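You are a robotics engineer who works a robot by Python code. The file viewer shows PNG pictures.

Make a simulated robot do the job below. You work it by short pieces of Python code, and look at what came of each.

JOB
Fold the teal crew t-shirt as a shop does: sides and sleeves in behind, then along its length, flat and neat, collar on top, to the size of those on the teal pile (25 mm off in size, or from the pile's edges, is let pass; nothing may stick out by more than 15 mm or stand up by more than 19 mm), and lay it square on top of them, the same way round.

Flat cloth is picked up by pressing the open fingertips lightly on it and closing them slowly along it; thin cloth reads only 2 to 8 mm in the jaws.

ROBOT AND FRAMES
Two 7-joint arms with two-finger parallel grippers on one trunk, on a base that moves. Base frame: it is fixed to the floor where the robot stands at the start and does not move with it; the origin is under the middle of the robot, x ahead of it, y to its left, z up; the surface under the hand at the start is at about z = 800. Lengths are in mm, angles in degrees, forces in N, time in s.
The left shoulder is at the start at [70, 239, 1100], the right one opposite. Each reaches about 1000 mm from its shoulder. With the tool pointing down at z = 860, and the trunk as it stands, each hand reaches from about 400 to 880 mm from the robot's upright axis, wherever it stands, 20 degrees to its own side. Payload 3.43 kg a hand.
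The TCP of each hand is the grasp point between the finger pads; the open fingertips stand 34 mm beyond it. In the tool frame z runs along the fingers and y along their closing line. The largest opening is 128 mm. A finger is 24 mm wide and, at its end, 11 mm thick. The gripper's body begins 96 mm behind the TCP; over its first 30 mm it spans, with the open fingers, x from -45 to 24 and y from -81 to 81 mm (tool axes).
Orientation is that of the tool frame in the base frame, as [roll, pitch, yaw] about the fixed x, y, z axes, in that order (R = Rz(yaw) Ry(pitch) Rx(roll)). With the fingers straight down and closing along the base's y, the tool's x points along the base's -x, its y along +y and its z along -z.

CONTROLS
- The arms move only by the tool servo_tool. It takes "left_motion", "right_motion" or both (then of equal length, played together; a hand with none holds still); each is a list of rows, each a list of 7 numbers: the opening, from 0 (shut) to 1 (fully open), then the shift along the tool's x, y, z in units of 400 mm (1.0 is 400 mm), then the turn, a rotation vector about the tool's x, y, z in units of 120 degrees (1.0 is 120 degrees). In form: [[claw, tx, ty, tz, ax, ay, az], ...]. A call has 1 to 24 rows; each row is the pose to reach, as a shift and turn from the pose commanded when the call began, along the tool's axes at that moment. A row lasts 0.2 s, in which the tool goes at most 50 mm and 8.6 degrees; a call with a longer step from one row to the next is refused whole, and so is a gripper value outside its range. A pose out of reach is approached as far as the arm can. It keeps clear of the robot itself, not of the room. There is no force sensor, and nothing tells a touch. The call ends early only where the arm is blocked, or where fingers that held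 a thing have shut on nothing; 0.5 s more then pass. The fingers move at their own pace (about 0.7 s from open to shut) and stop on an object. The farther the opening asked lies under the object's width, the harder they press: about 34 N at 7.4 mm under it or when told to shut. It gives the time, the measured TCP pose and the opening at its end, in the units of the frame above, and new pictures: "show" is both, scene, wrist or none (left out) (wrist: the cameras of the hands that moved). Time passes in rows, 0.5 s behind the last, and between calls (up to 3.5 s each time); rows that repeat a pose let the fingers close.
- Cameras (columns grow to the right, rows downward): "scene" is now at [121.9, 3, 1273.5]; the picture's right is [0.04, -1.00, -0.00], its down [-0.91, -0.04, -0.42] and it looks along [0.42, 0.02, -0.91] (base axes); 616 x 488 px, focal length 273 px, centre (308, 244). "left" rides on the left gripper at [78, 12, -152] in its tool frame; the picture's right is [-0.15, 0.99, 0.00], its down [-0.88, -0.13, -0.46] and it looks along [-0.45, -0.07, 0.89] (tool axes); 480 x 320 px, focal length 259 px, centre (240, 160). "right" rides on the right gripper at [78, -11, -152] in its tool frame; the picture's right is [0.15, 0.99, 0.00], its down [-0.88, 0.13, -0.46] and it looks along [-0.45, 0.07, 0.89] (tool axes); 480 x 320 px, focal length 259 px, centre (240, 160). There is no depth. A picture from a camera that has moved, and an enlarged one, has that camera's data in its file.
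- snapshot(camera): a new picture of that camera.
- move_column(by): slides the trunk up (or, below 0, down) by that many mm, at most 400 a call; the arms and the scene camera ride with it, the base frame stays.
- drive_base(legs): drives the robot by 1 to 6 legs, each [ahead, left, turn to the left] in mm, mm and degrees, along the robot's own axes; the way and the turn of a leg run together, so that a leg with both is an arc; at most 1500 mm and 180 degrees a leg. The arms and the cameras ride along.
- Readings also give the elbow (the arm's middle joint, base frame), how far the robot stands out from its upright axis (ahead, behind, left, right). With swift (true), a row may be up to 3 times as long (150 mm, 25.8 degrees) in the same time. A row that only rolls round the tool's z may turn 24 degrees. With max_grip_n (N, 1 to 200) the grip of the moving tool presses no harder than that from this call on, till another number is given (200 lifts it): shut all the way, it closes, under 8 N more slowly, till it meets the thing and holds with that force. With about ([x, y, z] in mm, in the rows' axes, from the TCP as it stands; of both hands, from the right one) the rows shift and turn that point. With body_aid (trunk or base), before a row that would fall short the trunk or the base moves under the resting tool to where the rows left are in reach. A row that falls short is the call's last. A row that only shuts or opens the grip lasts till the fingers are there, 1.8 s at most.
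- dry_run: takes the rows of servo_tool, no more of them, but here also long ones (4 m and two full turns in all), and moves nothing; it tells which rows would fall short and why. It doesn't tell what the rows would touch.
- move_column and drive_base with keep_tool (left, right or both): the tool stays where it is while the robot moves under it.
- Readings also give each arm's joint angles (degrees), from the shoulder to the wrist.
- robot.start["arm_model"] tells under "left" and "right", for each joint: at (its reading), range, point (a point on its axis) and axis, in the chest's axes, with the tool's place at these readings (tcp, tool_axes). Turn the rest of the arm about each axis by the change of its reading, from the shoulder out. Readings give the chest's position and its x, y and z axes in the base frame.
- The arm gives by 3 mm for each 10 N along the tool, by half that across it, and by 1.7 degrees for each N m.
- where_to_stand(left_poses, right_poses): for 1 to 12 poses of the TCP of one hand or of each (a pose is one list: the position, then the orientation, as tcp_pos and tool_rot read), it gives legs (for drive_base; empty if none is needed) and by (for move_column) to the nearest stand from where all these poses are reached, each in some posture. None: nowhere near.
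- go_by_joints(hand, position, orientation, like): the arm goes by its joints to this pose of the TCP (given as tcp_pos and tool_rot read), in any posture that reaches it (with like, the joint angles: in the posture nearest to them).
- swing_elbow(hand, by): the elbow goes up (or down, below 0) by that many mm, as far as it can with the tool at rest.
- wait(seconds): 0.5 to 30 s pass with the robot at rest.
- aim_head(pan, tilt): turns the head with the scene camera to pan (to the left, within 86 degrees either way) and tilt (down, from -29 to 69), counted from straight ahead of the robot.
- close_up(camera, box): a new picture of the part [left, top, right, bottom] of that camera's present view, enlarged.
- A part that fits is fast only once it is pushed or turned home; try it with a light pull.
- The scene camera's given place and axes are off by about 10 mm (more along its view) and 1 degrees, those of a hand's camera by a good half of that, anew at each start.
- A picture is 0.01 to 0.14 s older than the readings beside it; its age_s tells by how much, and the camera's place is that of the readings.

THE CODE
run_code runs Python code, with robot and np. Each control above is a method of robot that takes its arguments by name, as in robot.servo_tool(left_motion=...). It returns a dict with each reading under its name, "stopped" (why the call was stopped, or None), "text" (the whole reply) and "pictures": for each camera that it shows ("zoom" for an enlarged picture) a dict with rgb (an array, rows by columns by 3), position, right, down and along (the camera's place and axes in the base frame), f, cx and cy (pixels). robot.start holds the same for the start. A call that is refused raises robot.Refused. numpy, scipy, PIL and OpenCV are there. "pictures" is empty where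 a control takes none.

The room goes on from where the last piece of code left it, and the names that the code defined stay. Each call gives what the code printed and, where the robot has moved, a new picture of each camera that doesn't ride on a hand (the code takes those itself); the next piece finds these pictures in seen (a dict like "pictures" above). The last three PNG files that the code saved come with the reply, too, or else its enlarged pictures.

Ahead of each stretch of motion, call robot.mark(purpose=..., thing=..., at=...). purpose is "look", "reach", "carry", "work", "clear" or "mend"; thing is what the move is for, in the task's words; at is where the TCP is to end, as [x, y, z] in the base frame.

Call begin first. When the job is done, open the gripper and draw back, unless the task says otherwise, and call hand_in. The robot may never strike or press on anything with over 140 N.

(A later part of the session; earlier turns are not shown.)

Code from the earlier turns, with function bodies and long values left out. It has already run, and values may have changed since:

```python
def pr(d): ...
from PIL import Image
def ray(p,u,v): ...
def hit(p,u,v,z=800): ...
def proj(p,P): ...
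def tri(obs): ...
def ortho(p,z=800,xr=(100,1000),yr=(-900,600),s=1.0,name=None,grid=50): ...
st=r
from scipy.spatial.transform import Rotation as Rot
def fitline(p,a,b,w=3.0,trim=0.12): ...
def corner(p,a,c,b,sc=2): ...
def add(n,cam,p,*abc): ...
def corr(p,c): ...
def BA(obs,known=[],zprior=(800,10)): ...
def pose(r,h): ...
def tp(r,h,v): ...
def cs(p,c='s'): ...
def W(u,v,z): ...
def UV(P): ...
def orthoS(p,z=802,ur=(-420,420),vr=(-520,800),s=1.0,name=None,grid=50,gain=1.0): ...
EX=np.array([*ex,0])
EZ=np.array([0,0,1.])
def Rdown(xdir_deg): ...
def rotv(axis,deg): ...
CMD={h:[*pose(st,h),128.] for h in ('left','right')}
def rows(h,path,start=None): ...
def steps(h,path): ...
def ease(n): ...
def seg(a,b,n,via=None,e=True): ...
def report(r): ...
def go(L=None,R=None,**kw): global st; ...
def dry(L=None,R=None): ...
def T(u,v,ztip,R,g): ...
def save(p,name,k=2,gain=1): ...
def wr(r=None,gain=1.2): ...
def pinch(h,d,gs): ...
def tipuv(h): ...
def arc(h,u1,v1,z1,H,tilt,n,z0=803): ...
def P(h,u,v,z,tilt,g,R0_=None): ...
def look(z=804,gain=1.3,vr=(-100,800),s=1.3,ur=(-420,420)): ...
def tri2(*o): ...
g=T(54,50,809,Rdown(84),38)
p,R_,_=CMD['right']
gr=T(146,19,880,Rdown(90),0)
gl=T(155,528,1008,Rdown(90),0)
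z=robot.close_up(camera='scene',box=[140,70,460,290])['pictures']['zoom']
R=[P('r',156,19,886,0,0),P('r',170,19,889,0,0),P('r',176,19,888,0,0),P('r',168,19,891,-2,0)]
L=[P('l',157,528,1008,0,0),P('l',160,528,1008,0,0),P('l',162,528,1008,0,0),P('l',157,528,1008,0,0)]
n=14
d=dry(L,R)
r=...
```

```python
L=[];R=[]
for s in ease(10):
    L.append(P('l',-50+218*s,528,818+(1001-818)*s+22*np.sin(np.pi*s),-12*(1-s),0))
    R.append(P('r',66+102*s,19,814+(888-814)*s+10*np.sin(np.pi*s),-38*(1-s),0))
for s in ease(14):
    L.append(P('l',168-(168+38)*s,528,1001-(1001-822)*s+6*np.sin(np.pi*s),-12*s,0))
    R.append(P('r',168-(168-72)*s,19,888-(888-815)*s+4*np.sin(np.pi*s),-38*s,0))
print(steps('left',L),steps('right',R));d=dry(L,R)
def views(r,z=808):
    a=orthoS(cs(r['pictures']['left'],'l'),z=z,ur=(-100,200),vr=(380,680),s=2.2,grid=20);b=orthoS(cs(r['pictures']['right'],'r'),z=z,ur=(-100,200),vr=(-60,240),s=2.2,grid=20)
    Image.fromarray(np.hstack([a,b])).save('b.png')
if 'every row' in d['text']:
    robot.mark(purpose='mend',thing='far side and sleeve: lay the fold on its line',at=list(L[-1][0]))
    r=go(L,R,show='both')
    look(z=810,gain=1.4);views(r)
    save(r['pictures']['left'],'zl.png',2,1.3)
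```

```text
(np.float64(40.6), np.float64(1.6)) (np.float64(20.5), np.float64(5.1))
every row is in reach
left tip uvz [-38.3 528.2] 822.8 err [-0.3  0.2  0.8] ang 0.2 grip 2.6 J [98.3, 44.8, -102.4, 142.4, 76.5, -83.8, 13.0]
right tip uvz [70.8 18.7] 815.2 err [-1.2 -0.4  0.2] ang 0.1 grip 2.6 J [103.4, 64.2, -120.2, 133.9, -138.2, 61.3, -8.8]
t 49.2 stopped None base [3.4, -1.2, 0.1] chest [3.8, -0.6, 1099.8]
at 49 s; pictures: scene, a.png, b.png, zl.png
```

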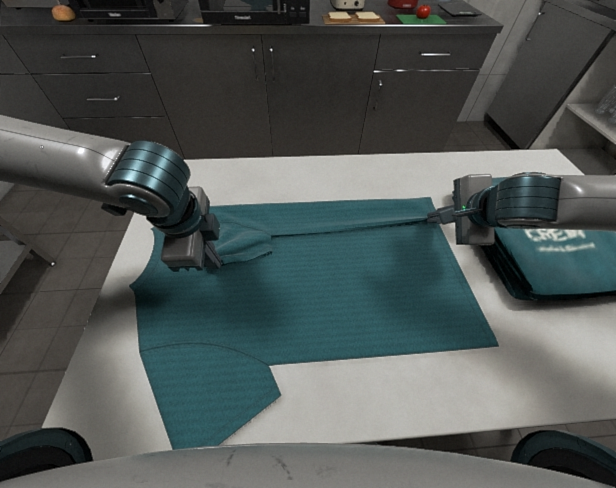

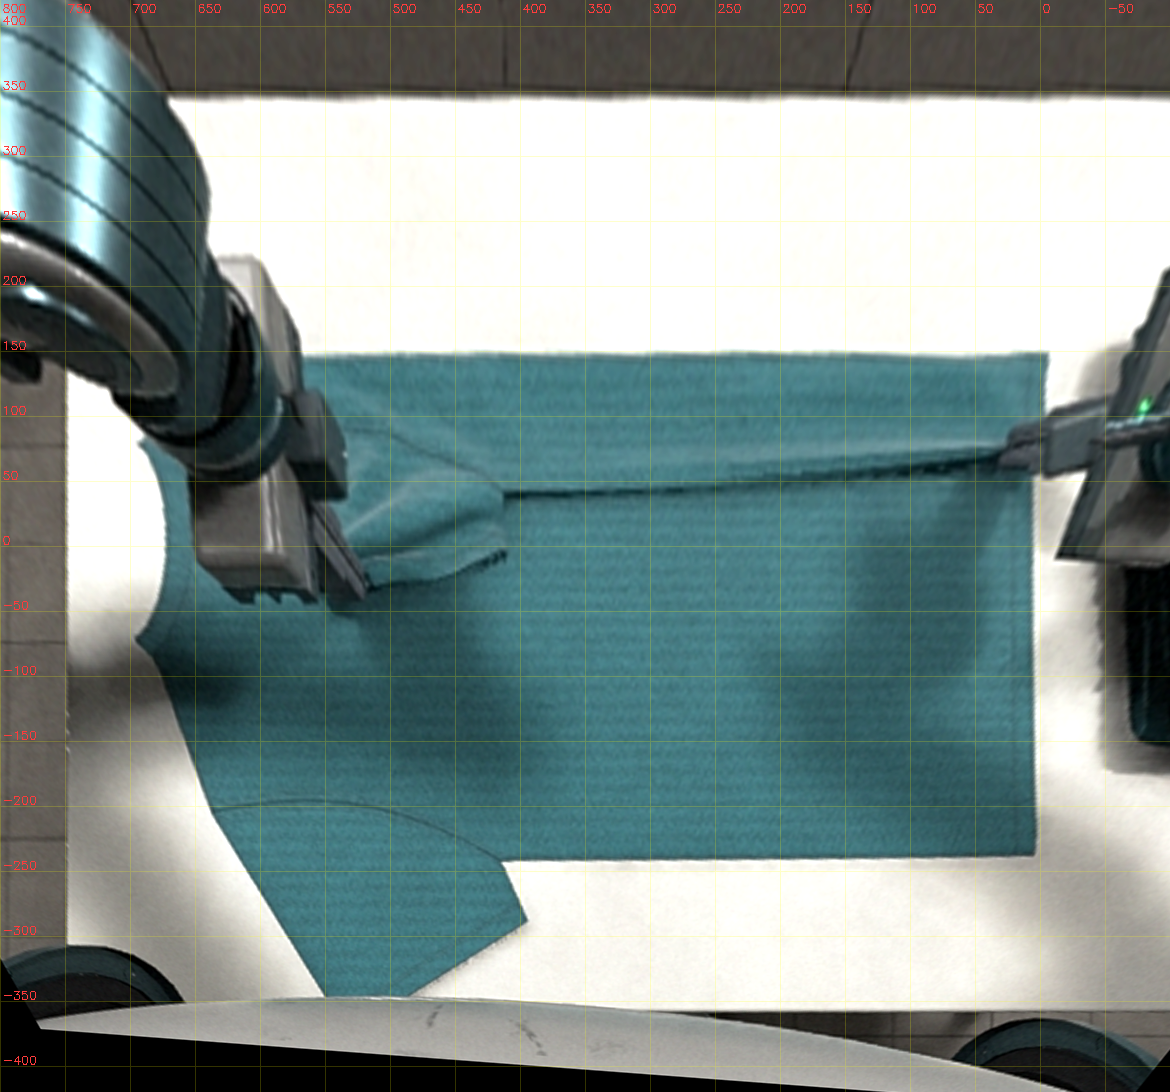

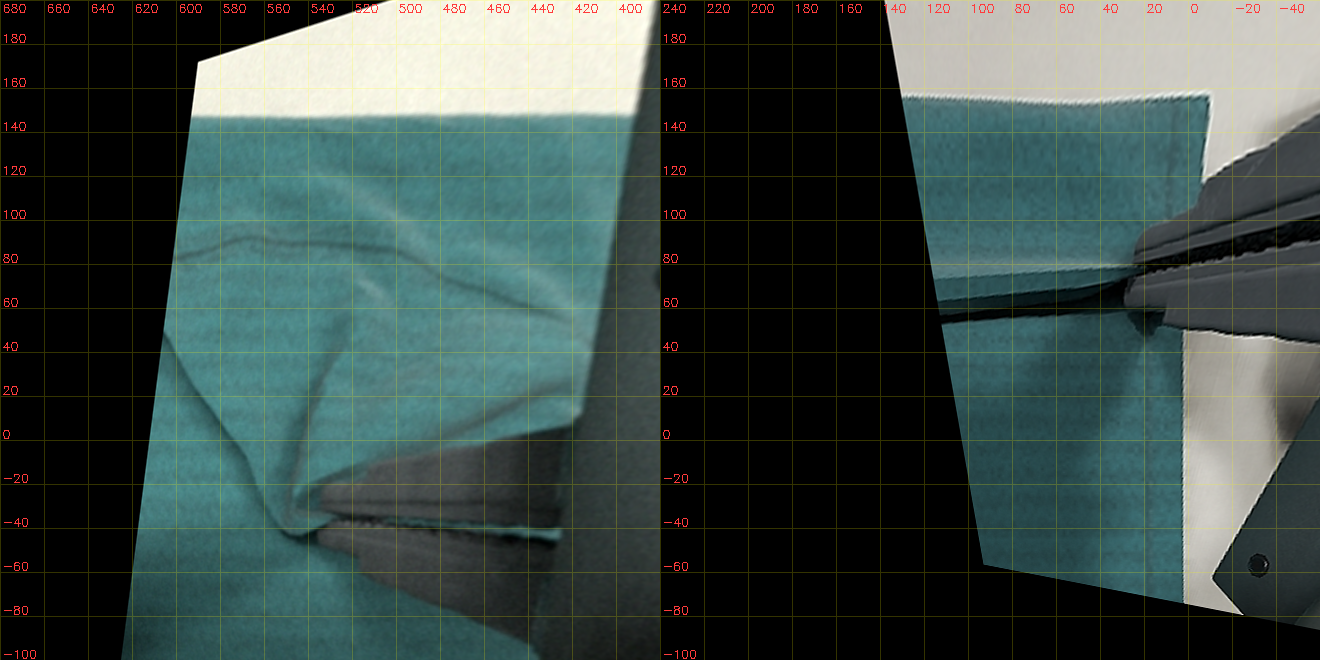

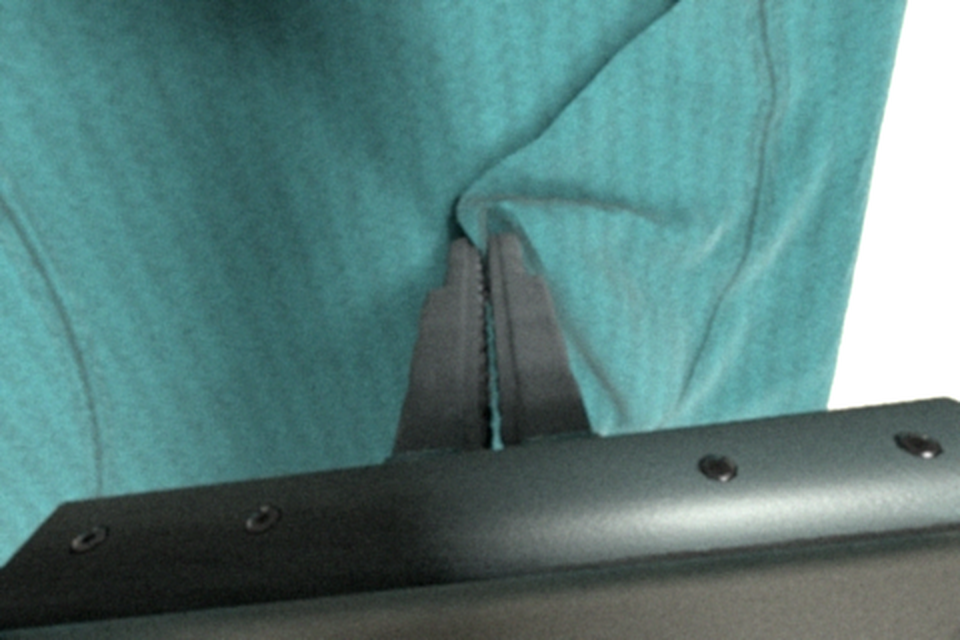

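```python
L=[P('l',-42,528,818,-9,0),P('l',-46,528,814,-6,0),P('l',-47,528,812,-3,16),P('l',-52,528,810,-1,18),P('l',-64,528,809,0,18),P('l',-80,528,808.5,0,18),P('l',-96,528,808,0,18),P('l',-112,528,808,0,18),P('l',-121,530,818,0,22),P('l',-122,534,843,0,28),P('l',-116,540,875,0,34),P('l',-108,546,902,0,38),P('l',-104,548,912,0,40)]
R=[P('r',70,19,814,-31,0),P('r',68,19,813,-24,0),P('r',67,19,812,-17,15),P('r',64,19,811,-10,16),P('r',56,19,809.5,-4,16),P('r',45,19,808.5,0,16),P('r',33,19,808,0,16),P('r',20,19,808,0,16),P('r',11,20,818,0,20),P('r',7,22,843,0,26),P('r',8,25,875,0,32),P('r',10,27,902,0,38),P('r',12,28,912,0,40)]
print(steps('left',L),steps('right',R));d=dry(L,R)
if 'every row' in d['text']:
    robot.mark(purpose='clear',thing='far side and sleeve: let go and smooth',at=list(L[-1][0]))
    r=go(L,R,show='both')
    look(z=808,gain=1.4)
    z=robot.close_up(camera='scene',box=[140,150,460,320])['pictures']['zoom'];save(z,'z.png',2,1.6)
    save(r['pictures']['left'],'zl.png',2,1.3)
```

```text
(np.float64(33.1), np.float64(3.0)) (np.float64(32.2), np.float64(7.0))
left hand would fall short: row 8, 9, 10, 11 (row 8: joint 4 at its end (1 is at the shoulder); short by 6.0 mm and 0.0 degrees; another posture of the arm reaches the last pose; with body_aid the robot looks for a place from which the rows are in reach)
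at 49 s; pictures: scene
```

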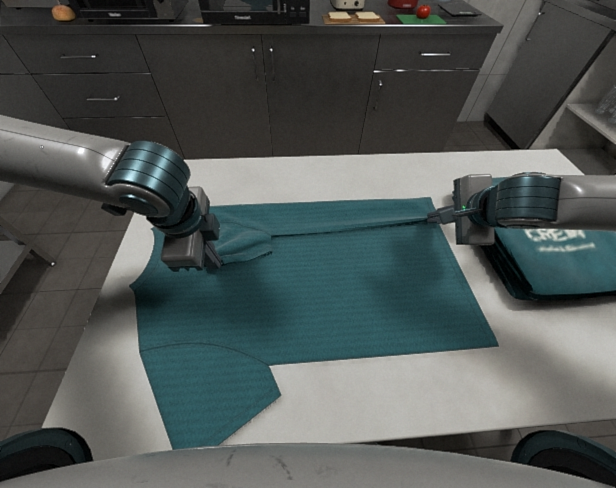

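```python
L=[P('l',-42,528,818,-9,0),P('l',-46,528,814,-6,0),P('l',-47,528,812,-3,16),P('l',-52,528,810,-1,18),P('l',-64,528,809,0,18),P('l',-80,528,808.5,1,18),P('l',-96,528,808.5,3,18),P('l',-110,528,809,5,18),P('l',-117,530,819,6,22),P('l',-116,534,843,6,28),P('l',-108,540,875,4,34),P('l',-96,546,902,1,38),P('l',-90,548,912,0,40)]
print(steps('left',L),steps('right',R));d=dry(L,R)
if 'every row' in d['text']:
    robot.mark(purpose='clear',thing='far side and sleeve: let go and smooth',at=list(L[-1][0]))
    r=go(L,R,show='both')
    look(z=808,gain=1.4)
    z=robot.close_up(camera='scene',box=[140,150,460,320])['pictures']['zoom'];save(z,'z.png',2,1.6)
    save(r['pictures']['left'],'zl.png',2,1.3)
```

```text
(np.float64(33.4), np.float64(3.0)) (np.float64(32.2), np.float64(7.0))
every row is in reach
left tip uvz [-91.1 548.6] 912.4 err [-1.4  0.5  0.4] ang 0.3 grip 40.7 J [108.7, 49.1, -94.4, 141.0, 104.8, -86.7, 5.4]
right tip uvz [10.8 27.9] 912.3 err [-1.2 -0.   0.3] ang 0.3 grip 38.5 J [120.5, 53.6, -116.9, 115.5, -75.0, 81.3, -37.9]
t 53.0 stopped None base [3.4, -1.2, 0.1] chest [3.9, -0.3, 1098.9]
at 53 s; pictures: scene, a.png, z.png, zl.png
```

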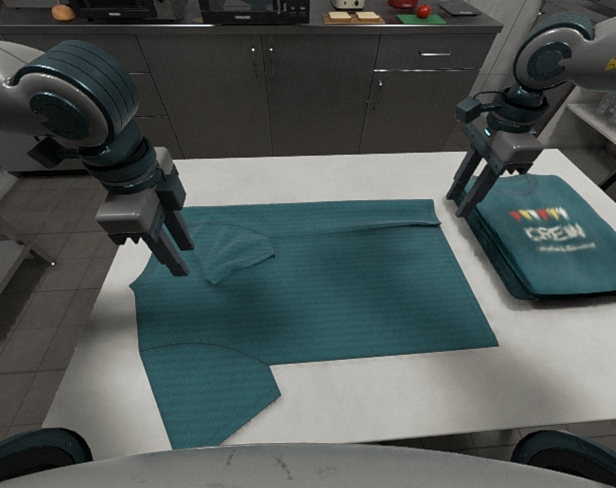

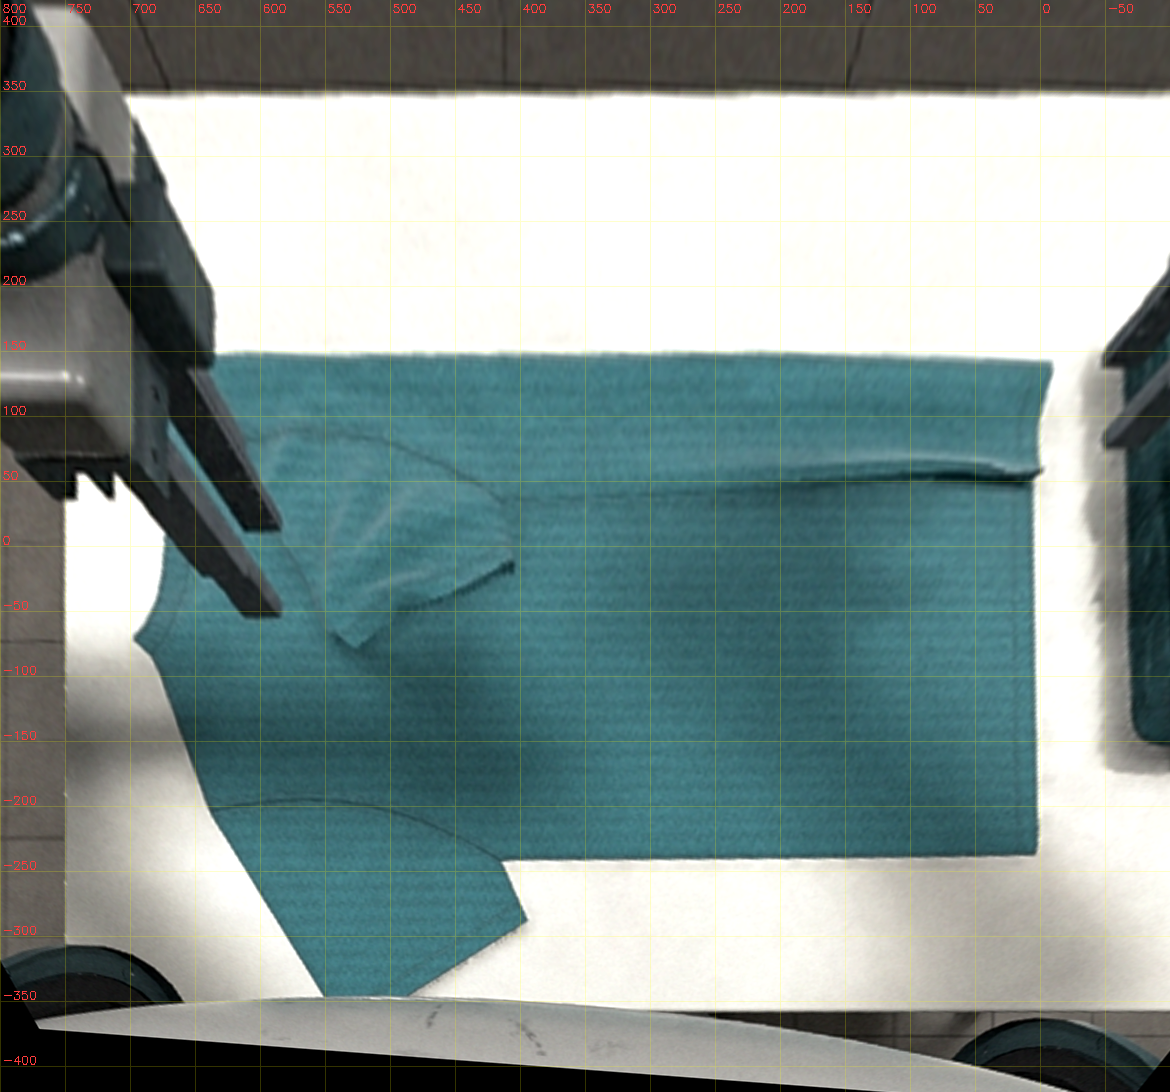

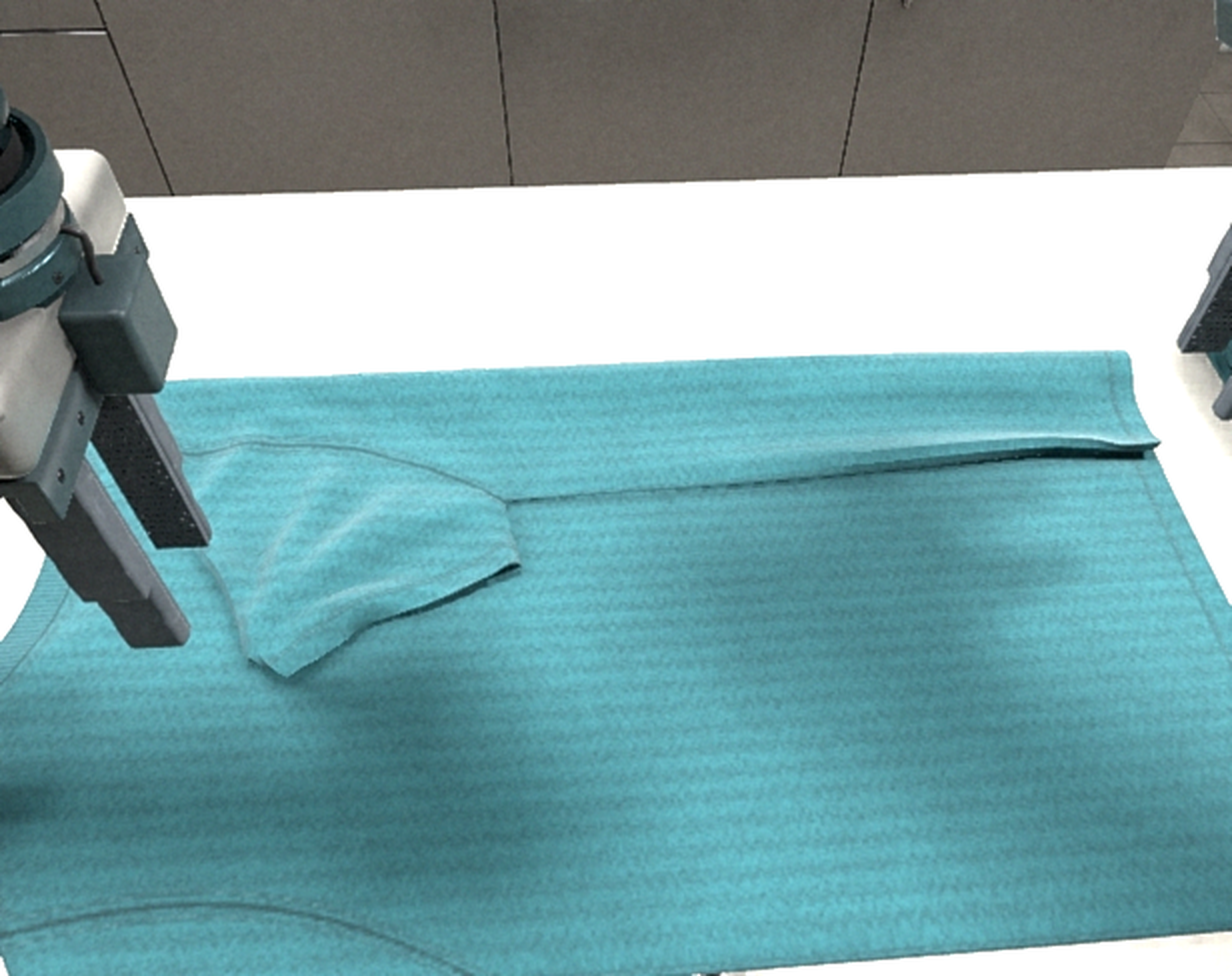

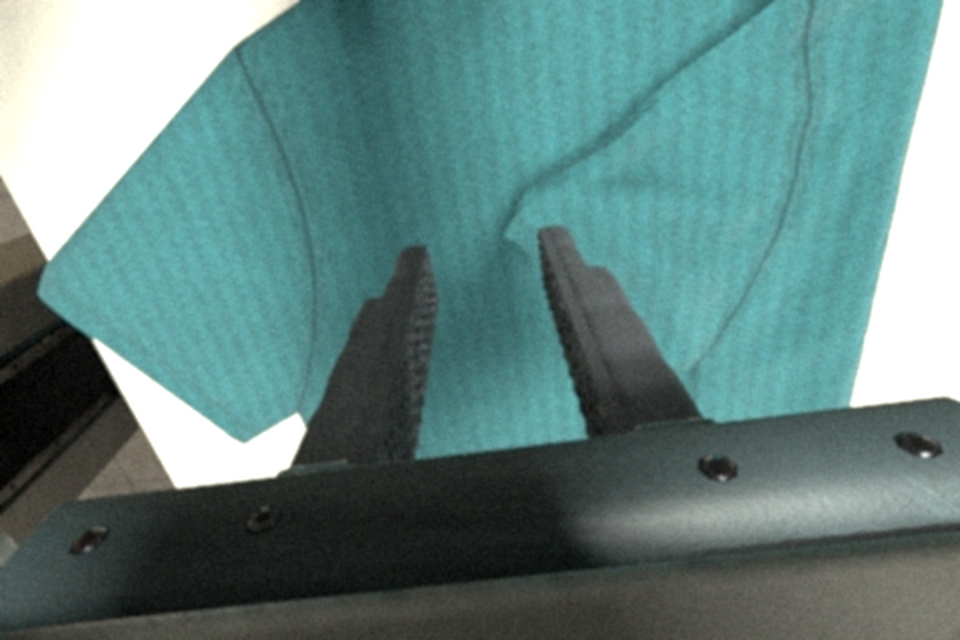

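```python
LB=r['pictures']['left'];RB=r['pictures']['right'];SB=r['pictures']['scene']
zt=robot.close_up(camera='left',box=[0,90,150,190])['pictures']['zoom'];save(zt,'zl.png',2,1.2)
robot.mark(purpose='look',thing='floor behind the robot',at=list(CMD['right'][0]))
r=robot.aim_head(pan=-86,tilt=28)
SR=r['pictures']['scene'];save(SR,'z.png',2,1.5)
```

```text
at 55 s; pictures: scene, zl.png, z.png
```

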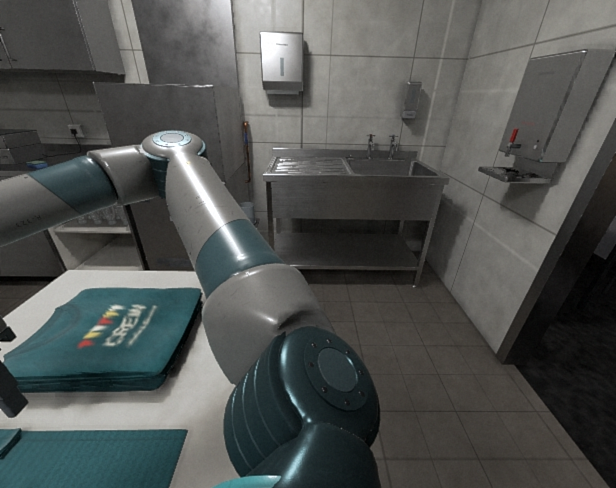

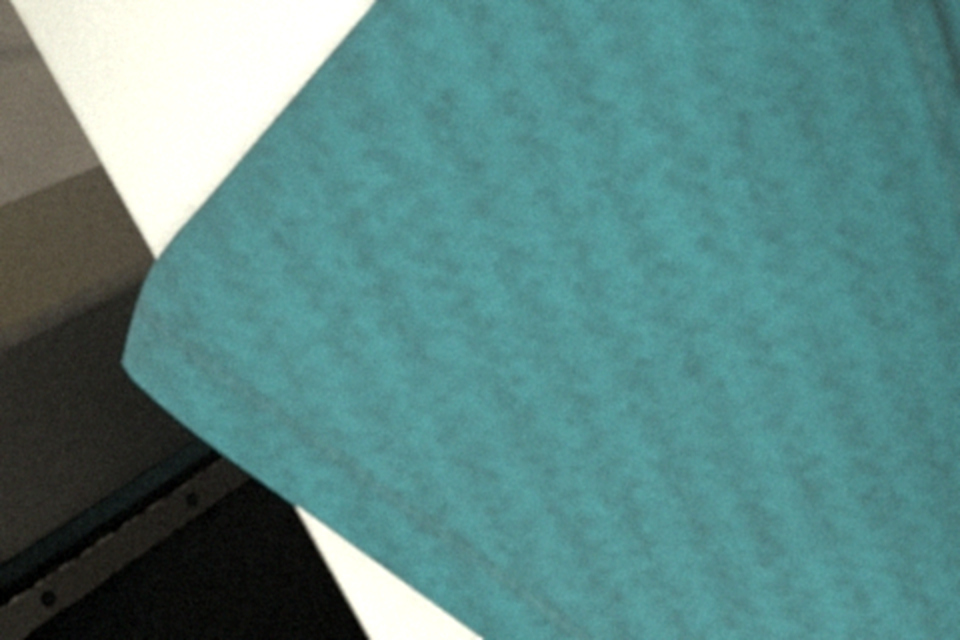

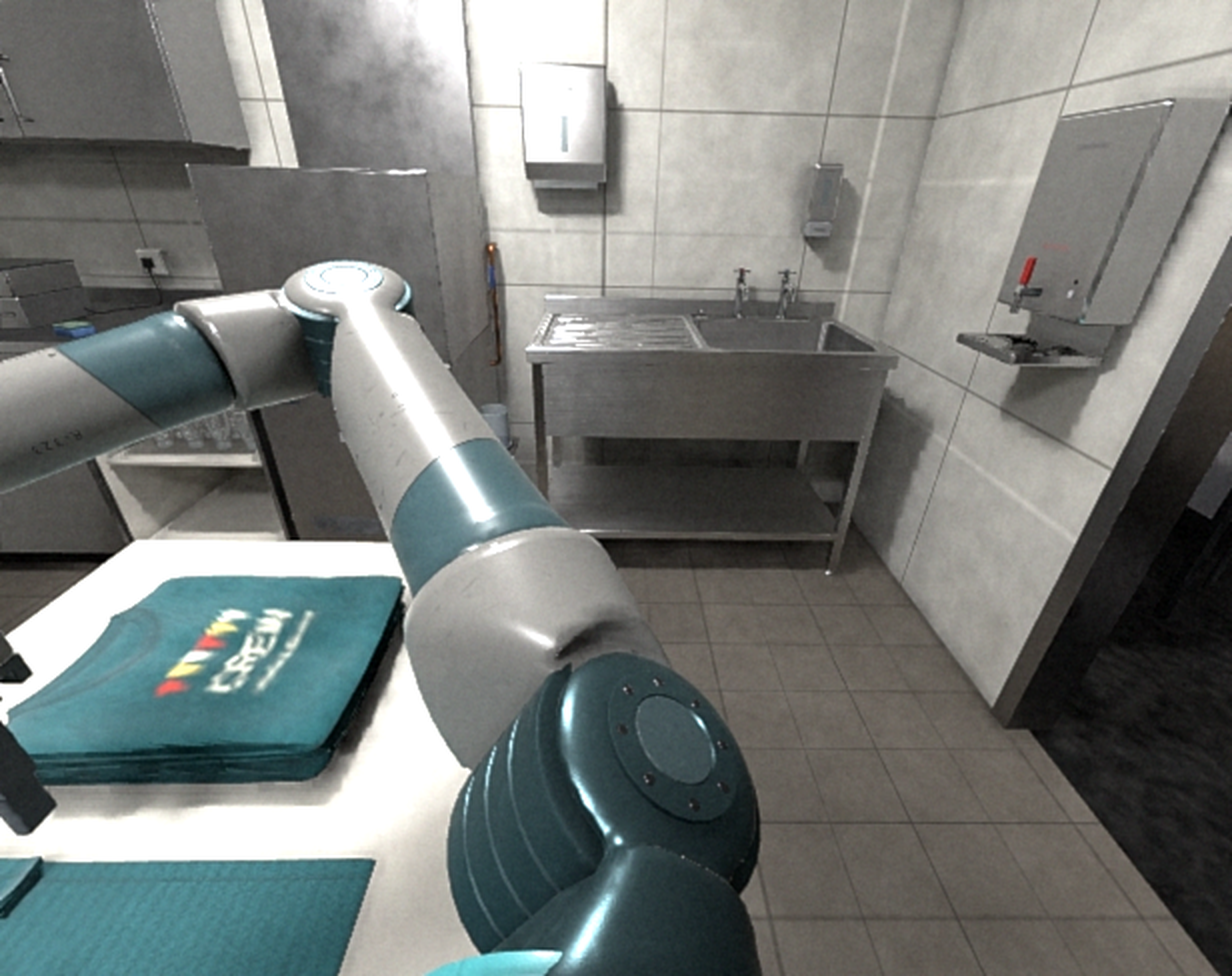

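```python
p=cs(SR)
for uv in [(903,587),(1003,727),(1030,730),(1232,965)]: print(hit(p,uv[0]/2,uv[1]/2,0).round())
q=cs(zt,'l')
for n,uv in {'edge top':(10,0),'edge/top edge':(157,260),'edge/cuff':(298,507),'edge bot':(370,638)}.items(): print(n,UV(hit(q,uv[0]/2,uv[1]/2,800)).round(1))
for zz in (800,790,780,770,760): print('tip',zz,UV(hit(q,122/2,360/2,zz)).round(1))
for n,uv in {'top edge':(375,0),'cuff':(483,638)}.items(): print(n,UV(hit(q,uv[0]/2,uv[1]/2,802)).round(1))
orthoS(cs(RB,'r'),z=853,ur=(-200,280),vr=(-420,-20),s=1.5,gain=1.2,name='a.png');
orthoS(cs(SR),z=853,ur=(-200,280),vr=(-420,-20),s=1.5,gain=1.2,name='b.png');
```

```text
[ -978. -1866.     0.]
[-1016. -1229.     0.]
[-1089. -1225.     0.]
[-1169.  -685.     0.]
edge top [-356.   596.6]
edge/top edge [-356.   547.4]
edge/cuff [-355.7  493. ]
edge bot [-356.1  460.6]
tip 800 [-373.6  529. ]
tip 790 [-383.3  525.9]
tip 780 [-393.1  522.9]
tip 770 [-402.8  519.8]
tip 760 [-412.6  516.7]
top edge [-291.4  587.4]
cuff [-330.7  458.1]
at 55 s; pictures: a.png, b.png
```

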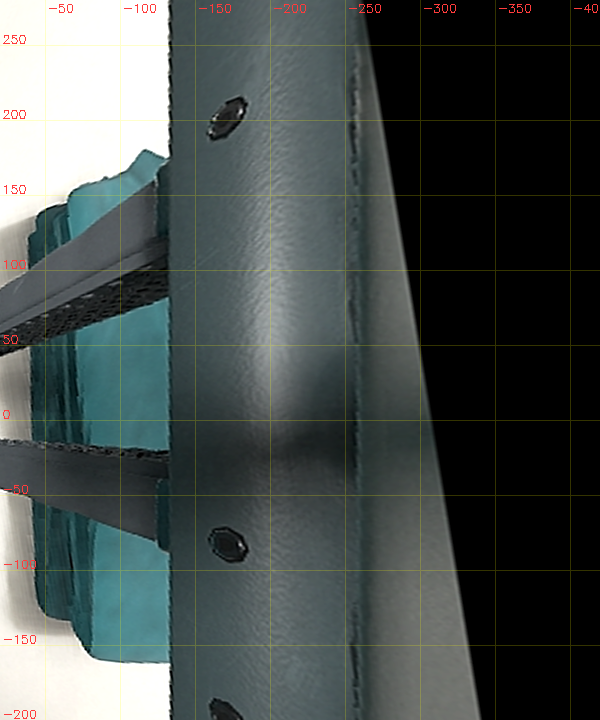

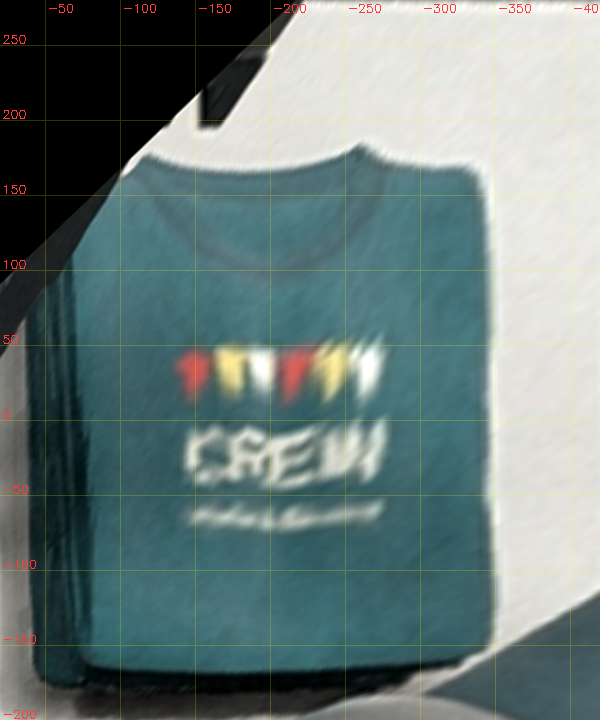

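```python
AM=robot.start['arm_model']
def fk(h,q):
    m=AM[h];Rr_=np.eye(3);t=np.zeros(3);ax=[];pt=[]
    for i in range(7):
        a=np.array(m['axis'][i]);a/=np.linalg.norm(a);p=np.array(m['point'][i])
        ax.append(Rr_@a);pt.append(Rr_@p+t)
        Ri=Rot.from_rotvec(a*np.radians(q[i]-m['at'][i])).as_matrix()
        t=t+Rr_@(p-Ri@p);Rr_=Rr_@Ri
    return Rr_@np.array(m['tcp'])+t,Rr_@np.array(m['tool_axes']).T,np.array(ax),np.array(pt)
def ik(h,q,P_,R_,base,zc=1099.5,it=40):
    B=rotv(EZ,base[2]);Pc=B.T@(P_-[base[0]+1,base[1]+1,zc]);Rc=B.T@R_
    q=np.array(q,float);rg=np.array(AM[h]['range'])
    for k in range(it):
        p,R,ax,pt=fk(h,q)
        e=np.r_[Pc-p,300*Rot.from_matrix(Rc@R.T).as_rotvec()]
        if np.linalg.norm(e)<0.3: break
        J=np.vstack([np.cross(ax,p-pt).T,300*ax.T])
        w=np.clip(np.minimum(q-rg[:,0],rg[:,1]-q)/25,0.05,1)
        Jw=J*w
        dq=w*(Jw.T@np.linalg.solve(Jw@Jw.T+15**2*np.eye(6),e))
        dq=np.degrees(dq);dq*=min(1,12/np.abs(dq).max())
        q=np.clip(q+dq,rg[:,0],rg[:,1])
    p,R,ax,pt=fk(h,q)
    return q,np.linalg.norm(e),pt@B.T+[base[0],base[1],zc]
def track(h,q,keys,base,n=6,zc=1099.5,verbose=True):
    worst=0;prev=None;pts=[]
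    for k in keys:
        path=[k] if prev is None else seg(prev,k,n,e=False)
        for p,R,g in path:
            q,e,pt=ik(h,q,p,R,base,zc,it=120 if prev is None else 40);worst=max(worst,e)
        if verbose: print('  ',h,q.round(),'err',round(e,1),'elbow',pt[3].round())
        prev=k;pts.append(pt)
    return q,worst,pts
qL=st['left_joint angles'];qR=st['right_joint angles']
print(fk('left',qL)[0]+st['chest position'],st['left_tcp_pos'])
print('near scoop')
for bx in (-420,-450):
    print(bx)
    track('left',qL,[P('l',-520,548,912,0,40),P('l',-400,528,815,-45,50),P('l',-358,528,804,-45,0),P('l',-135,528,1025,0,0)],(bx,0,0))
    track('right',qR,[P('r',-420,28,912,0,40),P('r',-215,25,800,0,40),P('r',-135,25,870,0,0)],(bx,0,0))
def Pv(u,v,z,tilt,g,yaw=0): return T(u,v,z,rotv(EX,tilt)@Rdown(yaw),g)
for base in [(-60,10,-30),(-90,0,-30),(-100,30,-40),(-60,0,-20)]:
    print('D',base)
    track('left',qL,[P('l',-135,528,1025,0,0),P('l',75,528,815,20,0),P('l',140,528,808,0,0),Pv(120,20,800,0,30,180),Pv(120,340,1120,0,0,180),Pv(120,665,820,0,0,180)],base)
    track('right',qR,[P('r',-135,25,870,0,0),P('r',-60,25,815,20,0),P('r',0,25,808,0,0),Pv(-105,20,800,0,30,180),Pv(-105,340,1120,0,0,180),Pv(-105,665,820,0,0,180)],base)
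```

```text
[387.70867124 204.36818781 949.69627566] [390.5, 204.3, 946.4]
near scoop
-420
   left [108.  43. -94. 140. 105. -85.  10.] err 0.3 elbow [ -35.  508. 1203.]
   left [ 101.   27. -126.  144.   35.  -95.   42.] err 33.0 elbow [  36.  411. 1155.]
   left [ 103.   28. -130.  142.   32.  -87.   41.] err 0.2 elbow [  28.  422. 1170.]
   left [ 115.   13. -118.   46.  122.  -92.  -58.] err 0.0 elbow [  36.  309. 1265.]
   right [ 121.   58. -118.  115.  -76.   83.  -42.] err 0.0 elbow [-129. -586. 1218.]
   right [ 100.   36. -117.   70.  -74.   74.  -64.] err 0.1 elbow [   8. -465. 1154.]
   right [  99.   22. -113.   38.  -69.   85.  -81.] err 0.1 elbow [  51. -371. 1156.]
-450
   left [107.  43. -95. 135. 104. -86.   6.] err 0.3 elbow [ -63.  507. 1198.]
   left [  93.   34. -116.  144.   33.  -96.   31.] err 3.7 elbow [ -11.  452. 1109.]
   left [  93.   35. -116.  138.   32.  -90.   26.] err 0.0 elbow [ -18.  463. 1108.]
   left [ 108.    7. -104.   27.  108. -101.  -66.] err 0.1 elbow [  27.  260. 1223.]
   right [ 119.   55. -118.  109.  -75.   82.  -45.] err 0.0 elbow [-142. -573. 1220.]
   right [  98.   31. -116.   60.  -73.   76.  -69.] err 0.1 elbow [  -6. -438. 1144.]
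   right [  94.   10. -112.   10.  -68.   90.  -95.] err 5.8 elbow [  42. -285. 1122.]
D (-60, 10, -30)
   left [ 135.   77.  -91.  144.  132. -105.   17.] err 8.6 elbow [ 399.  496. 1188.]
   left [ 102.   75. -109.  103.  109.  -91.  -30.] err 0.1 elbow [ 442.  465. 1118.]
   left [ 103.   77. -109.  108.   91.  -83.  -25.] err 0.0 elbow [ 431.  477. 1119.]
   left [  93.    8. -105.   51.  102.  -81.   76.] err 0.1 elbow [ 503.   -2. 1118.]
   left [ 127.   46. -104.   87.  115. -105.   75.] err 0.1 elbow [ 483.  305. 1289.]
   left [ 110.   94. -111.  110.   89.  -90.   50.] err 0.1 elbow [ 334.  555. 1089.]
   right [ 110.   23. -111.  106.  -75.   73.  -47.] err 0.0 elbow [ 144. -542. 1229.]
   right [  99.    3. -113.   66.  -64.   92.  -67.] err 0.0 elbow [ 251. -436. 1155.]
   right [ 100.    7. -112.   75.  -74.   73.  -61.] err 0.0 elbow [ 231. -464. 1166.]
   right [ 100.   20. -109.  100.  -83.   73. -138.] err 0.0 elbow [ 170. -538. 1162.]
   right [ 127.  -11.  -85.   80.  -54.   93. -121.] err 0.1 elbow [ 219. -294. 1352.]
   right [ 95. -23. -98.  81. -86.  75. -86.] err 281.4 elbow [ 305. -250. 1128.]
D (-90, 0, -30)
   left [ 131.   80.  -90.  142.  128. -108.   12.] err 0.1 elbow [ 365.  494. 1171.]
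   left [  98.   73. -105.   96.  108.  -93.  -34.] err 0.1 elbow [ 419.  446. 1113.]
   left [  99.   76. -105.  102.   91.  -84.  -30.] err 0.0 elbow [ 408.  460. 1114.]
   left [  91.    8. -102.   44.  100.  -83.   70.] err 0.1 elbow [ 471.  -17. 1105.]
   left [ 125.   46. -103.   81.  112. -107.   70.] err 0.1 elbow [ 459.  290. 1281.]
   left [ 105.   92. -106.  103.   89.  -89.   46.] err 0.1 elbow [ 319.  536. 1096.]
   right [ 109.   19. -110.  100.  -74.   74.  -49.] err 0.2 elbow [ 135. -534. 1224.]
   right [  97.   -2. -113.   55.  -64.   94.  -71.] err 0.1 elbow [ 239. -412. 1142.]
   right [  99.    3. -111.   67.  -73.   75.  -65.] err 0.0 elbow [ 220. -447. 1156.]
   right [  99.   17. -108.   93.  -82.   74. -140.] err 0.0 elbow [ 160. -529. 1157.]
   right [ 126.  -15.  -86.   72.  -55.   95. -125.] err 0.2 elbow [ 201. -281. 1341.]
   right [ 91. -23. -95.  76. -88.  79. -86.] err 313.0 elbow [ 276. -260. 1108.]
D (-100, 30, -40)
   left [ 138.   87.  -91.  144.  132. -114.   20.] err 0.2 elbow [ 406.  474. 1140.]
   left [ 119.   85. -127.  100.  108.  -93.  -32.] err 0.1 elbow [ 428.  454. 1115.]
   left [ 121.   87. -126.  106.   90.  -85.  -28.] err 0.0 elbow [ 416.  467. 1107.]
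   left [  99.   17. -122.   51.  116.  -74.   72.] err 0.1 elbow [ 487.  -17. 1150.]
   left [ 142.   53. -125.   85.  118. -101.   70.] err 0.1 elbow [ 457.  299. 1309.]
   left [ 146.  110. -129.  107.   78. -109.   45.] err 0.2 elbow [328. 519. 985.]
   right [ 106.    8. -108.   87.  -73.   76.  -60.] err 0.1 elbow [  96. -483. 1211.]
   right [  89.  -23. -100.   20.  -82.  106.  -92.] err 0.3 elbow [ 215. -293. 1088.]
   right [  96.  -13. -112.   45.  -69.   79.  -80.] err 0.0 elbow [ 190. -364. 1133.]
   right [  99.    4. -109.   79.  -77.   74. -152.] err 0.0 elbow [ 123. -469. 1157.]
   right [ 129.  -23.  -88.   63.  -51.   94. -137.] err 0.3 elbow [ 147. -236. 1345.]
   right [ 86. -23. -88.  81. -97.  84. -91.] err 342.8 elbow [ 215. -289. 1073.]
D (-60, 0, -20)
   left [ 126.   67.  -89.  141.  126. -100.   12.] err 0.1 elbow [ 363.  508. 1216.]
   left [  95.   60. -102.   96.  109.  -93.  -32.] err 0.1 elbow [ 430.  456. 1114.]
   left [  96.   63. -102.  102.   92.  -83.  -27.] err 0.0 elbow [ 420.  469. 1118.]
   left [ 90.  -9. -99.  31.  98. -85.  64.] err 0.1 elbow [ 442.  -35. 1094.]
   left [ 121.   34.  -97.   79.  113. -105.   71.] err 0.1 elbow [ 459.  293. 1289.]
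   left [ 96.  79. -99. 105.  90. -87.  50.] err 0.1 elbow [ 333.  552. 1108.]
   right [ 112.   34. -114.  115.  -77.   73.  -39.] err 0.0 elbow [ 173. -569. 1231.]
   right [ 101.   17. -115.   79.  -64.   88.  -59.] err 0.0 elbow [ 276. -477. 1169.]
   right [ 103.   20. -115.   87.  -76.   71.  -53.] err 0.0 elbow [ 258. -500. 1179.]
   right [ 102.   32. -112.  109.  -85.   72. -130.] err 0.0 elbow [ 200. -565. 1171.]
   right [ 128.   -3.  -89.   87.  -52.   91. -114.] err 0.1 elbow [ 253. -313. 1363.]
   right [  81.  -23.  -84.   76. -101.   93.  -86.] err 222.1 elbow [ 342. -191. 1045.]
at 55 s; pictures: none, as the robot has not moved
```

```python
zc=1249.5
def margin(h,q):
    rg=np.array(AM[h]['range']);return np.minimum(q-rg[:,0],rg[:,1]-q)
def evalk(h,q,keys,base,zc):
    m=np.full(7,999.);w=0;prev=None;pts=[]
    for k in keys:
        for p,R,g in ([k] if prev is None else seg(prev,k,5,e=False)):
            q,e,pt=ik(h,q,p,R,base,zc,it=120 if prev is None else 40);w=max(w,e);m=np.minimum(m,margin(h,q))
        prev=k;pts.append(pt)
    return q,round(w,1),m.round(),pts
def segd(a,b):
    A=np.vstack([np.linspace(a[i],a[j],12) for i,j in ((1,3),(3,5))]);B=np.vstack([np.linspace(b[i],b[j],12) for i,j in ((1,3),(3,5))])
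    return round(np.linalg.norm(A[:,None]-B[None],axis=-1).min())
for bx in (-340,-370,-400):
    print('B2',bx)
    a=evalk('left',qL,[P('l',-91+bx,548,1062,0,40),P('l',-385,528,830,-45,50),P('l',-358,528,802,-45,0),P('l',-148,528,1015,0,0)],(bx,0,0),zc)
    b=evalk('right',qR,[P('r',11+bx,28,1062,0,40),P('r',-225,25,800,0,40),P('r',-146,25,872,0,0)],(bx,0,0),zc)
    print(a[0].round(),a[1:3],b[0].round(),b[1:3])
qa,qb=a[0],b[0]
for base in [(-60,-220,0),(-100,-220,0),(-60,-160,0),(-100,-160,-10),(-120,-120,-15)]:
    a=evalk('left',qa,[P('l',-148,528,1015,0,0),P('l',68,528,815,20,0),P('l',140,528,808,0,0),Pv(118,20,800,0,30,180),Pv(118,340,1110,0,0,180)],base,zc)
    b=evalk('right',qb,[P('r',-146,25,872,0,0),P('r',-60,25,815,20,0),P('r',0,25,808,0,0),Pv(-102,20,800,0,30,180),Pv(-102,340,1110,0,0,180)],base,zc)
    print('B3',base,a[1:3],b[1:3],[segd(x,y) for x,y in zip(a[3],b[3])])
qa,qb=a[0],b[0]
for base in [(-60,100,0),(-60,160,0),(-100,160,0),(-100,200,0),(-100,220,-10),(-60,120,10)]:
    a=evalk('left',qa,[Pv(118,340,1110,0,0,180),Pv(118,650,820,-15,0,180),Pv(118,715,812,0,0,180)],base,zc)
    b=evalk('right',qb,[Pv(-102,340,1110,0,0,180),Pv(-102,650,820,-15,0,180),Pv(-102,715,812,0,0,180)],base,zc)
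    print('B4',base,a[1:3],b[1:3],[segd(x,y) for x,y in zip(a[3],b[3])])
print(Pv(0,0,0,-15,0,180)[1][:,2])
```

```text
B2 -340
[ 115.   24. -129.   85.  118.  -67.  -39.] (np.float64(51.6), array([ 54.,  45.,   9.,   0.,  46.,   7., 122.])) [  94.   35. -118.   71.  -77.   68.  -62.] (np.float64(0.1), array([ 50.,  58.,  25.,  31.,  77.,  33., 110.]))
B2 -370
[ 109.   24. -121.   77.  114.  -73.  -41.] (np.float64(34.2), array([ 59.,  47.,  14.,   0.,  50.,  12., 129.])) [  92.   31. -117.   62.  -75.   69.  -68.] (np.float64(0.1), array([ 50.,  54.,  26.,  31.,  80.,  33., 104.]))
B2 -400
[ 104.   22. -113.   68.  109.  -79.  -44.] (np.float64(16.8), array([ 62.,  45.,  19.,   0.,  55.,  17., 128.])) [  90.   27. -115.   50.  -73.   71.  -74.] (np.float64(0.1), array([50., 50., 26., 31., 82., 33., 98.]))
B3 (-60, -220, 0) (np.float64(0.2), array([ 45.,  12.,  20.,  10.,  43.,  29., 103.])) (np.float64(0.2), array([53., 11., 17., 17., 62., 37., 79.])) [479, 479, 479, 177, 145]
B3 (-100, -220, 0) (np.float64(83.9), array([47.,  2., 21.,  0., 41.,  5., 96.])) (np.float64(0.3), array([55., 11., 20., 24., 67., 34., 74.])) [479, 479, 479, 121, 67]
B3 (-60, -160, 0) (np.float64(0.3), array([ 43.,   2.,  11.,   6.,  32.,  34., 110.])) (np.float64(0.2), array([50., 19., 16., 14., 60., 41., 78.])) [479, 479, 479, 157, 149]
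B3 (-100, -160, -10) (np.float64(0.3), array([ 42.,  14.,  17.,   7.,  43.,  26., 108.])) (np.float64(0.3), array([56.,  8., 23., 29., 69., 33., 62.])) [479, 479, 479, 165, 156]
B3 (-120, -120, -15) (np.float64(111.1), array([ 42.,  10.,  17.,   0.,  38.,   2., 111.])) (np.float64(0.3), array([57.,  7., 25., 36., 73., 32., 51.])) [479, 479, 479, 139, 77]
B4 (-60, 100, 0) (np.float64(0.2), array([ 64.,  20.,  35.,  55.,  55.,  24., 105.])) (np.float64(0.2), array([49.,  1., 30., 21., 70., 26., 73.])) [188, 166, 170]
B4 (-60, 160, 0) (np.float64(0.3), array([ 57.,   8.,  11.,  43.,  36.,  30., 111.])) (np.float64(0.2), array([48.,  5., 29., 19., 75., 35., 68.])) [175, 187, 189]
B4 (-100, 160, 0) (np.float64(0.3), array([ 66.,   0.,  26.,  15.,  50.,  17., 113.])) (np.float64(0.2), array([50.,  6., 29., 25., 77., 34., 62.])) [142, 168, 171]
B4 (-100, 200, 0) (np.float64(21.6), array([ 69.,   0.,  46.,  19.,  66.,  19., 110.])) (np.float64(0.2), array([49., 11., 27., 23., 74., 32., 59.])) [161, 167, 171]
B4 (-100, 220, -10) (np.float64(127.8), array([ 69.,   0.,  48.,   0.,  58.,  15., 130.])) (np.float64(0.2), array([53.,  3., 29., 31., 77., 33., 51.])) [137, 65, 61]
B4 (-60, 120, 10) (np.float64(2.3), array([ 68.,   0.,  45.,  32.,  63.,  18., 112.])) (np.float64(0.3), array([45., 10., 27., 13., 75., 35., 77.])) [162, 150, 155]
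[ 0.01954106 -0.25808031 -0.96592583]
at 55 s; pictures: none, as the robot has not moved
```

```python
q=np.array(qL,float);q[3]=144;pt=fk('left',q)[3];print('min d',np.linalg.norm(pt[5]-pt[1]));q[3]=10;pt=fk('left',q)[3];print('max d',np.linalg.norm(pt[5]-pt[1]))
for dz in (0,100,150):
  for bx,by in ((-400,0),(-430,0),(-400,60),(-400,-60)):
    zc=1099.5+dz
    a=evalk('left',qL,[P('l',-91+bx,548+by,912+dz,0,40),P('l',-376,528,820,-45,50),P('l',-358,528,802,-45,0),P('l',-148,528,1015,0,0)],(bx,by,0),zc)
    b=evalk('right',qR,[P('r',11+bx,28+by,912+dz,0,40),P('r',-225,25,800,0,40),P('r',-146,25,872,0,0)],(bx,by,0),zc)
    print(dz,bx,by,a[1:3],[round(np.linalg.norm(p[5]-p[1])) for p in a[3]],b[1:3])
```

```text
min d 311.0933532822549
max d 767.8081110261929
0 -400 0 (np.float64(33.2), array([ 47.,  42.,  18.,   0.,  43.,  20., 121.])) [342, 311, 311, 696] (np.float64(0.0), array([50., 51., 29., 31., 87., 32., 99.]))
0 -430 0 (np.float64(9.8), array([ 60.,  39.,  30.,   0.,  55.,  18., 118.])) [342, 311, 330, 725] (np.float64(0.1), array([50., 45., 29., 31., 87., 30., 91.]))
0 -400 60 (np.float64(14.4), array([ 60.,  38.,  27.,   0.,  54.,  15., 128.])) [338, 311, 327, 704] (np.float64(0.1), array([50., 54., 28., 30., 86., 31., 92.]))
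0 -400 -60 (np.float64(48.5), array([ 41.,  44.,  12.,   0.,  36.,  26., 114.])) [346, 311, 311, 694] (np.float64(0.0), array([ 50.,  47.,  29.,  32.,  87.,  33., 105.]))
100 -400 0 (np.float64(18.0), array([ 62.,  45.,  21.,   0.,  54.,  17., 127.])) [342, 328, 351, 677] (np.float64(0.1), array([50., 51., 27., 31., 83., 33., 99.]))
100 -430 0 (np.float64(0.5), array([ 62.,  42.,  26.,   0.,  58.,  21., 122.])) [342, 351, 375, 706] (np.float64(0.2), array([50., 45., 28., 31., 84., 33., 91.]))
100 -400 60 (np.float64(7.2), array([ 62.,  40.,  22.,   0.,  57.,  14., 130.])) [338, 349, 372, 685] (np.float64(0.1), array([50., 54., 27., 30., 83., 33., 92.]))
100 -400 -60 (np.float64(24.8), array([ 60.,  50.,  20.,   0.,  53.,  23., 122.])) [346, 316, 341, 674] (np.float64(0.1), array([ 50.,  47.,  28.,  32.,  83.,  33., 105.]))
150 -400 0 (np.float64(10.0), array([ 62.,  46.,  21.,   0.,  57.,  19., 128.])) [342, 359, 383, 672] (np.float64(0.1), array([50., 50., 26., 31., 82., 33., 98.]))
150 -430 0 (np.float64(0.3), array([ 62.,  42.,  24.,   0.,  58.,  23., 123.])) [342, 381, 405, 702] (np.float64(0.2), array([50., 43., 27., 31., 83., 33., 89.]))
150 -400 60 (np.float64(5.1), array([ 62.,  40.,  21.,   0.,  59.,  15., 132.])) [338, 379, 402, 681] (np.float64(0.2), array([50., 53., 26., 30., 82., 33., 91.]))
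150 -400 -60 (np.float64(16.7), array([ 62.,  51.,  21.,   0.,  56.,  25., 123.])) [346, 348, 373, 670] (np.float64(0.1), array([ 50.,  46.,  27.,  32.,  81.,  33., 104.]))
at 55 s; pictures: none, as the robot has not moved
```

```python
def sync(r):
    global st;st=r
    for h in ('left','right'):
        p,R=pose(r,h);CMD[h]=[p,R,CMD[h][2]]
robot.mark(purpose='reach',thing='near sleeve and near hem corner of the teal t-shirt',at=list(P('l',-358,528,802,-45,0)[0]))
r=robot.aim_head(pan=0,tilt=52)
r=robot.move_column(by=130,keep_tool='both');report(r)
r=robot.drive_base(legs=[[-400,0,0]]);sync(r);report(r);print(r['text'])
S=look(z=803,gain=1.3,ur=(-450,420),vr=(-520,800),s=1.1);save(S,'z.png',2,1.3)
```

```text
left tip uvz [-90.9 548.8] 911.7 err [-1.1  0.7 -0.3] ang 0.2 grip 40.7 J [94.0, 48.2, -104.5, 142.4, 82.0, -80.9, 8.8]
right tip uvz [10.9 27.4] 911.9 err [-1.  -0.5 -0.1] ang 0.2 grip 38.5 J [109.0, 52.6, -123.1, 116.5, -87.6, 69.3, -34.3]
t 59.4 stopped None base [3.4, -1.2, 0.1] chest [4.5, -0.3, 1227.4]
left tip uvz [-503.2  582.2] 912.8 err [0. 0. 0.] ang 0.0 grip 40.7 J [94.1, 48.2, -104.5, 142.4, 82.0, -80.9, 8.9]
right tip uvz [-395.5   62.3] 913.2 err [0. 0. 0.] ang 0.0 grip 38.5 J [109.1, 52.6, -123.1, 116.6, -87.6, 69.3, -34.2]
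t 62.4 stopped None base [-414.2, -1.5, 0.7] chest [-407.1, -2.3, 1227.5]
time_s: 62.4
left_tcp_pos: [-22.9, 206.7, 946.8]
left_tool_rot: [179.7, 0.0, 95.0]
left_grip_width: 40.7
left_joint angles: [94.1, 48.2, -104.5, 142.4, 82.0, -80.9, 8.9]
left_elbow: [-38.0, 540.0, 1242.0]
right_tcp_pos: [123.8, -303.5, 947.2]
right_tool_rot: [179.9, 0.2, 95.1]
right_grip_width: 38.5
right_joint angles: [109.1, 52.6, -123.1, 116.6, -87.6, 69.3, -34.2]
right_elbow: [-62.0, -561.0, 1303.0]
trunk travel left (down, up): [-708.0, 232.0]
robot x, y, heading: [-414.2, -1.5, 0.7]
stands out: [600.0, 300.0, 610.0, 650.0]
chest position: [-407.1, -2.3, 1227.5]
chest axes: [[0.9999, 0.0113, -0.0029], [-0.0113, 0.9999, 0.0003], [0.0029, -0.0002, 1.0]]
head pan, tilt: [0.0, 52.0]
at 62 s; pictures: scene, a.png, z.png
```

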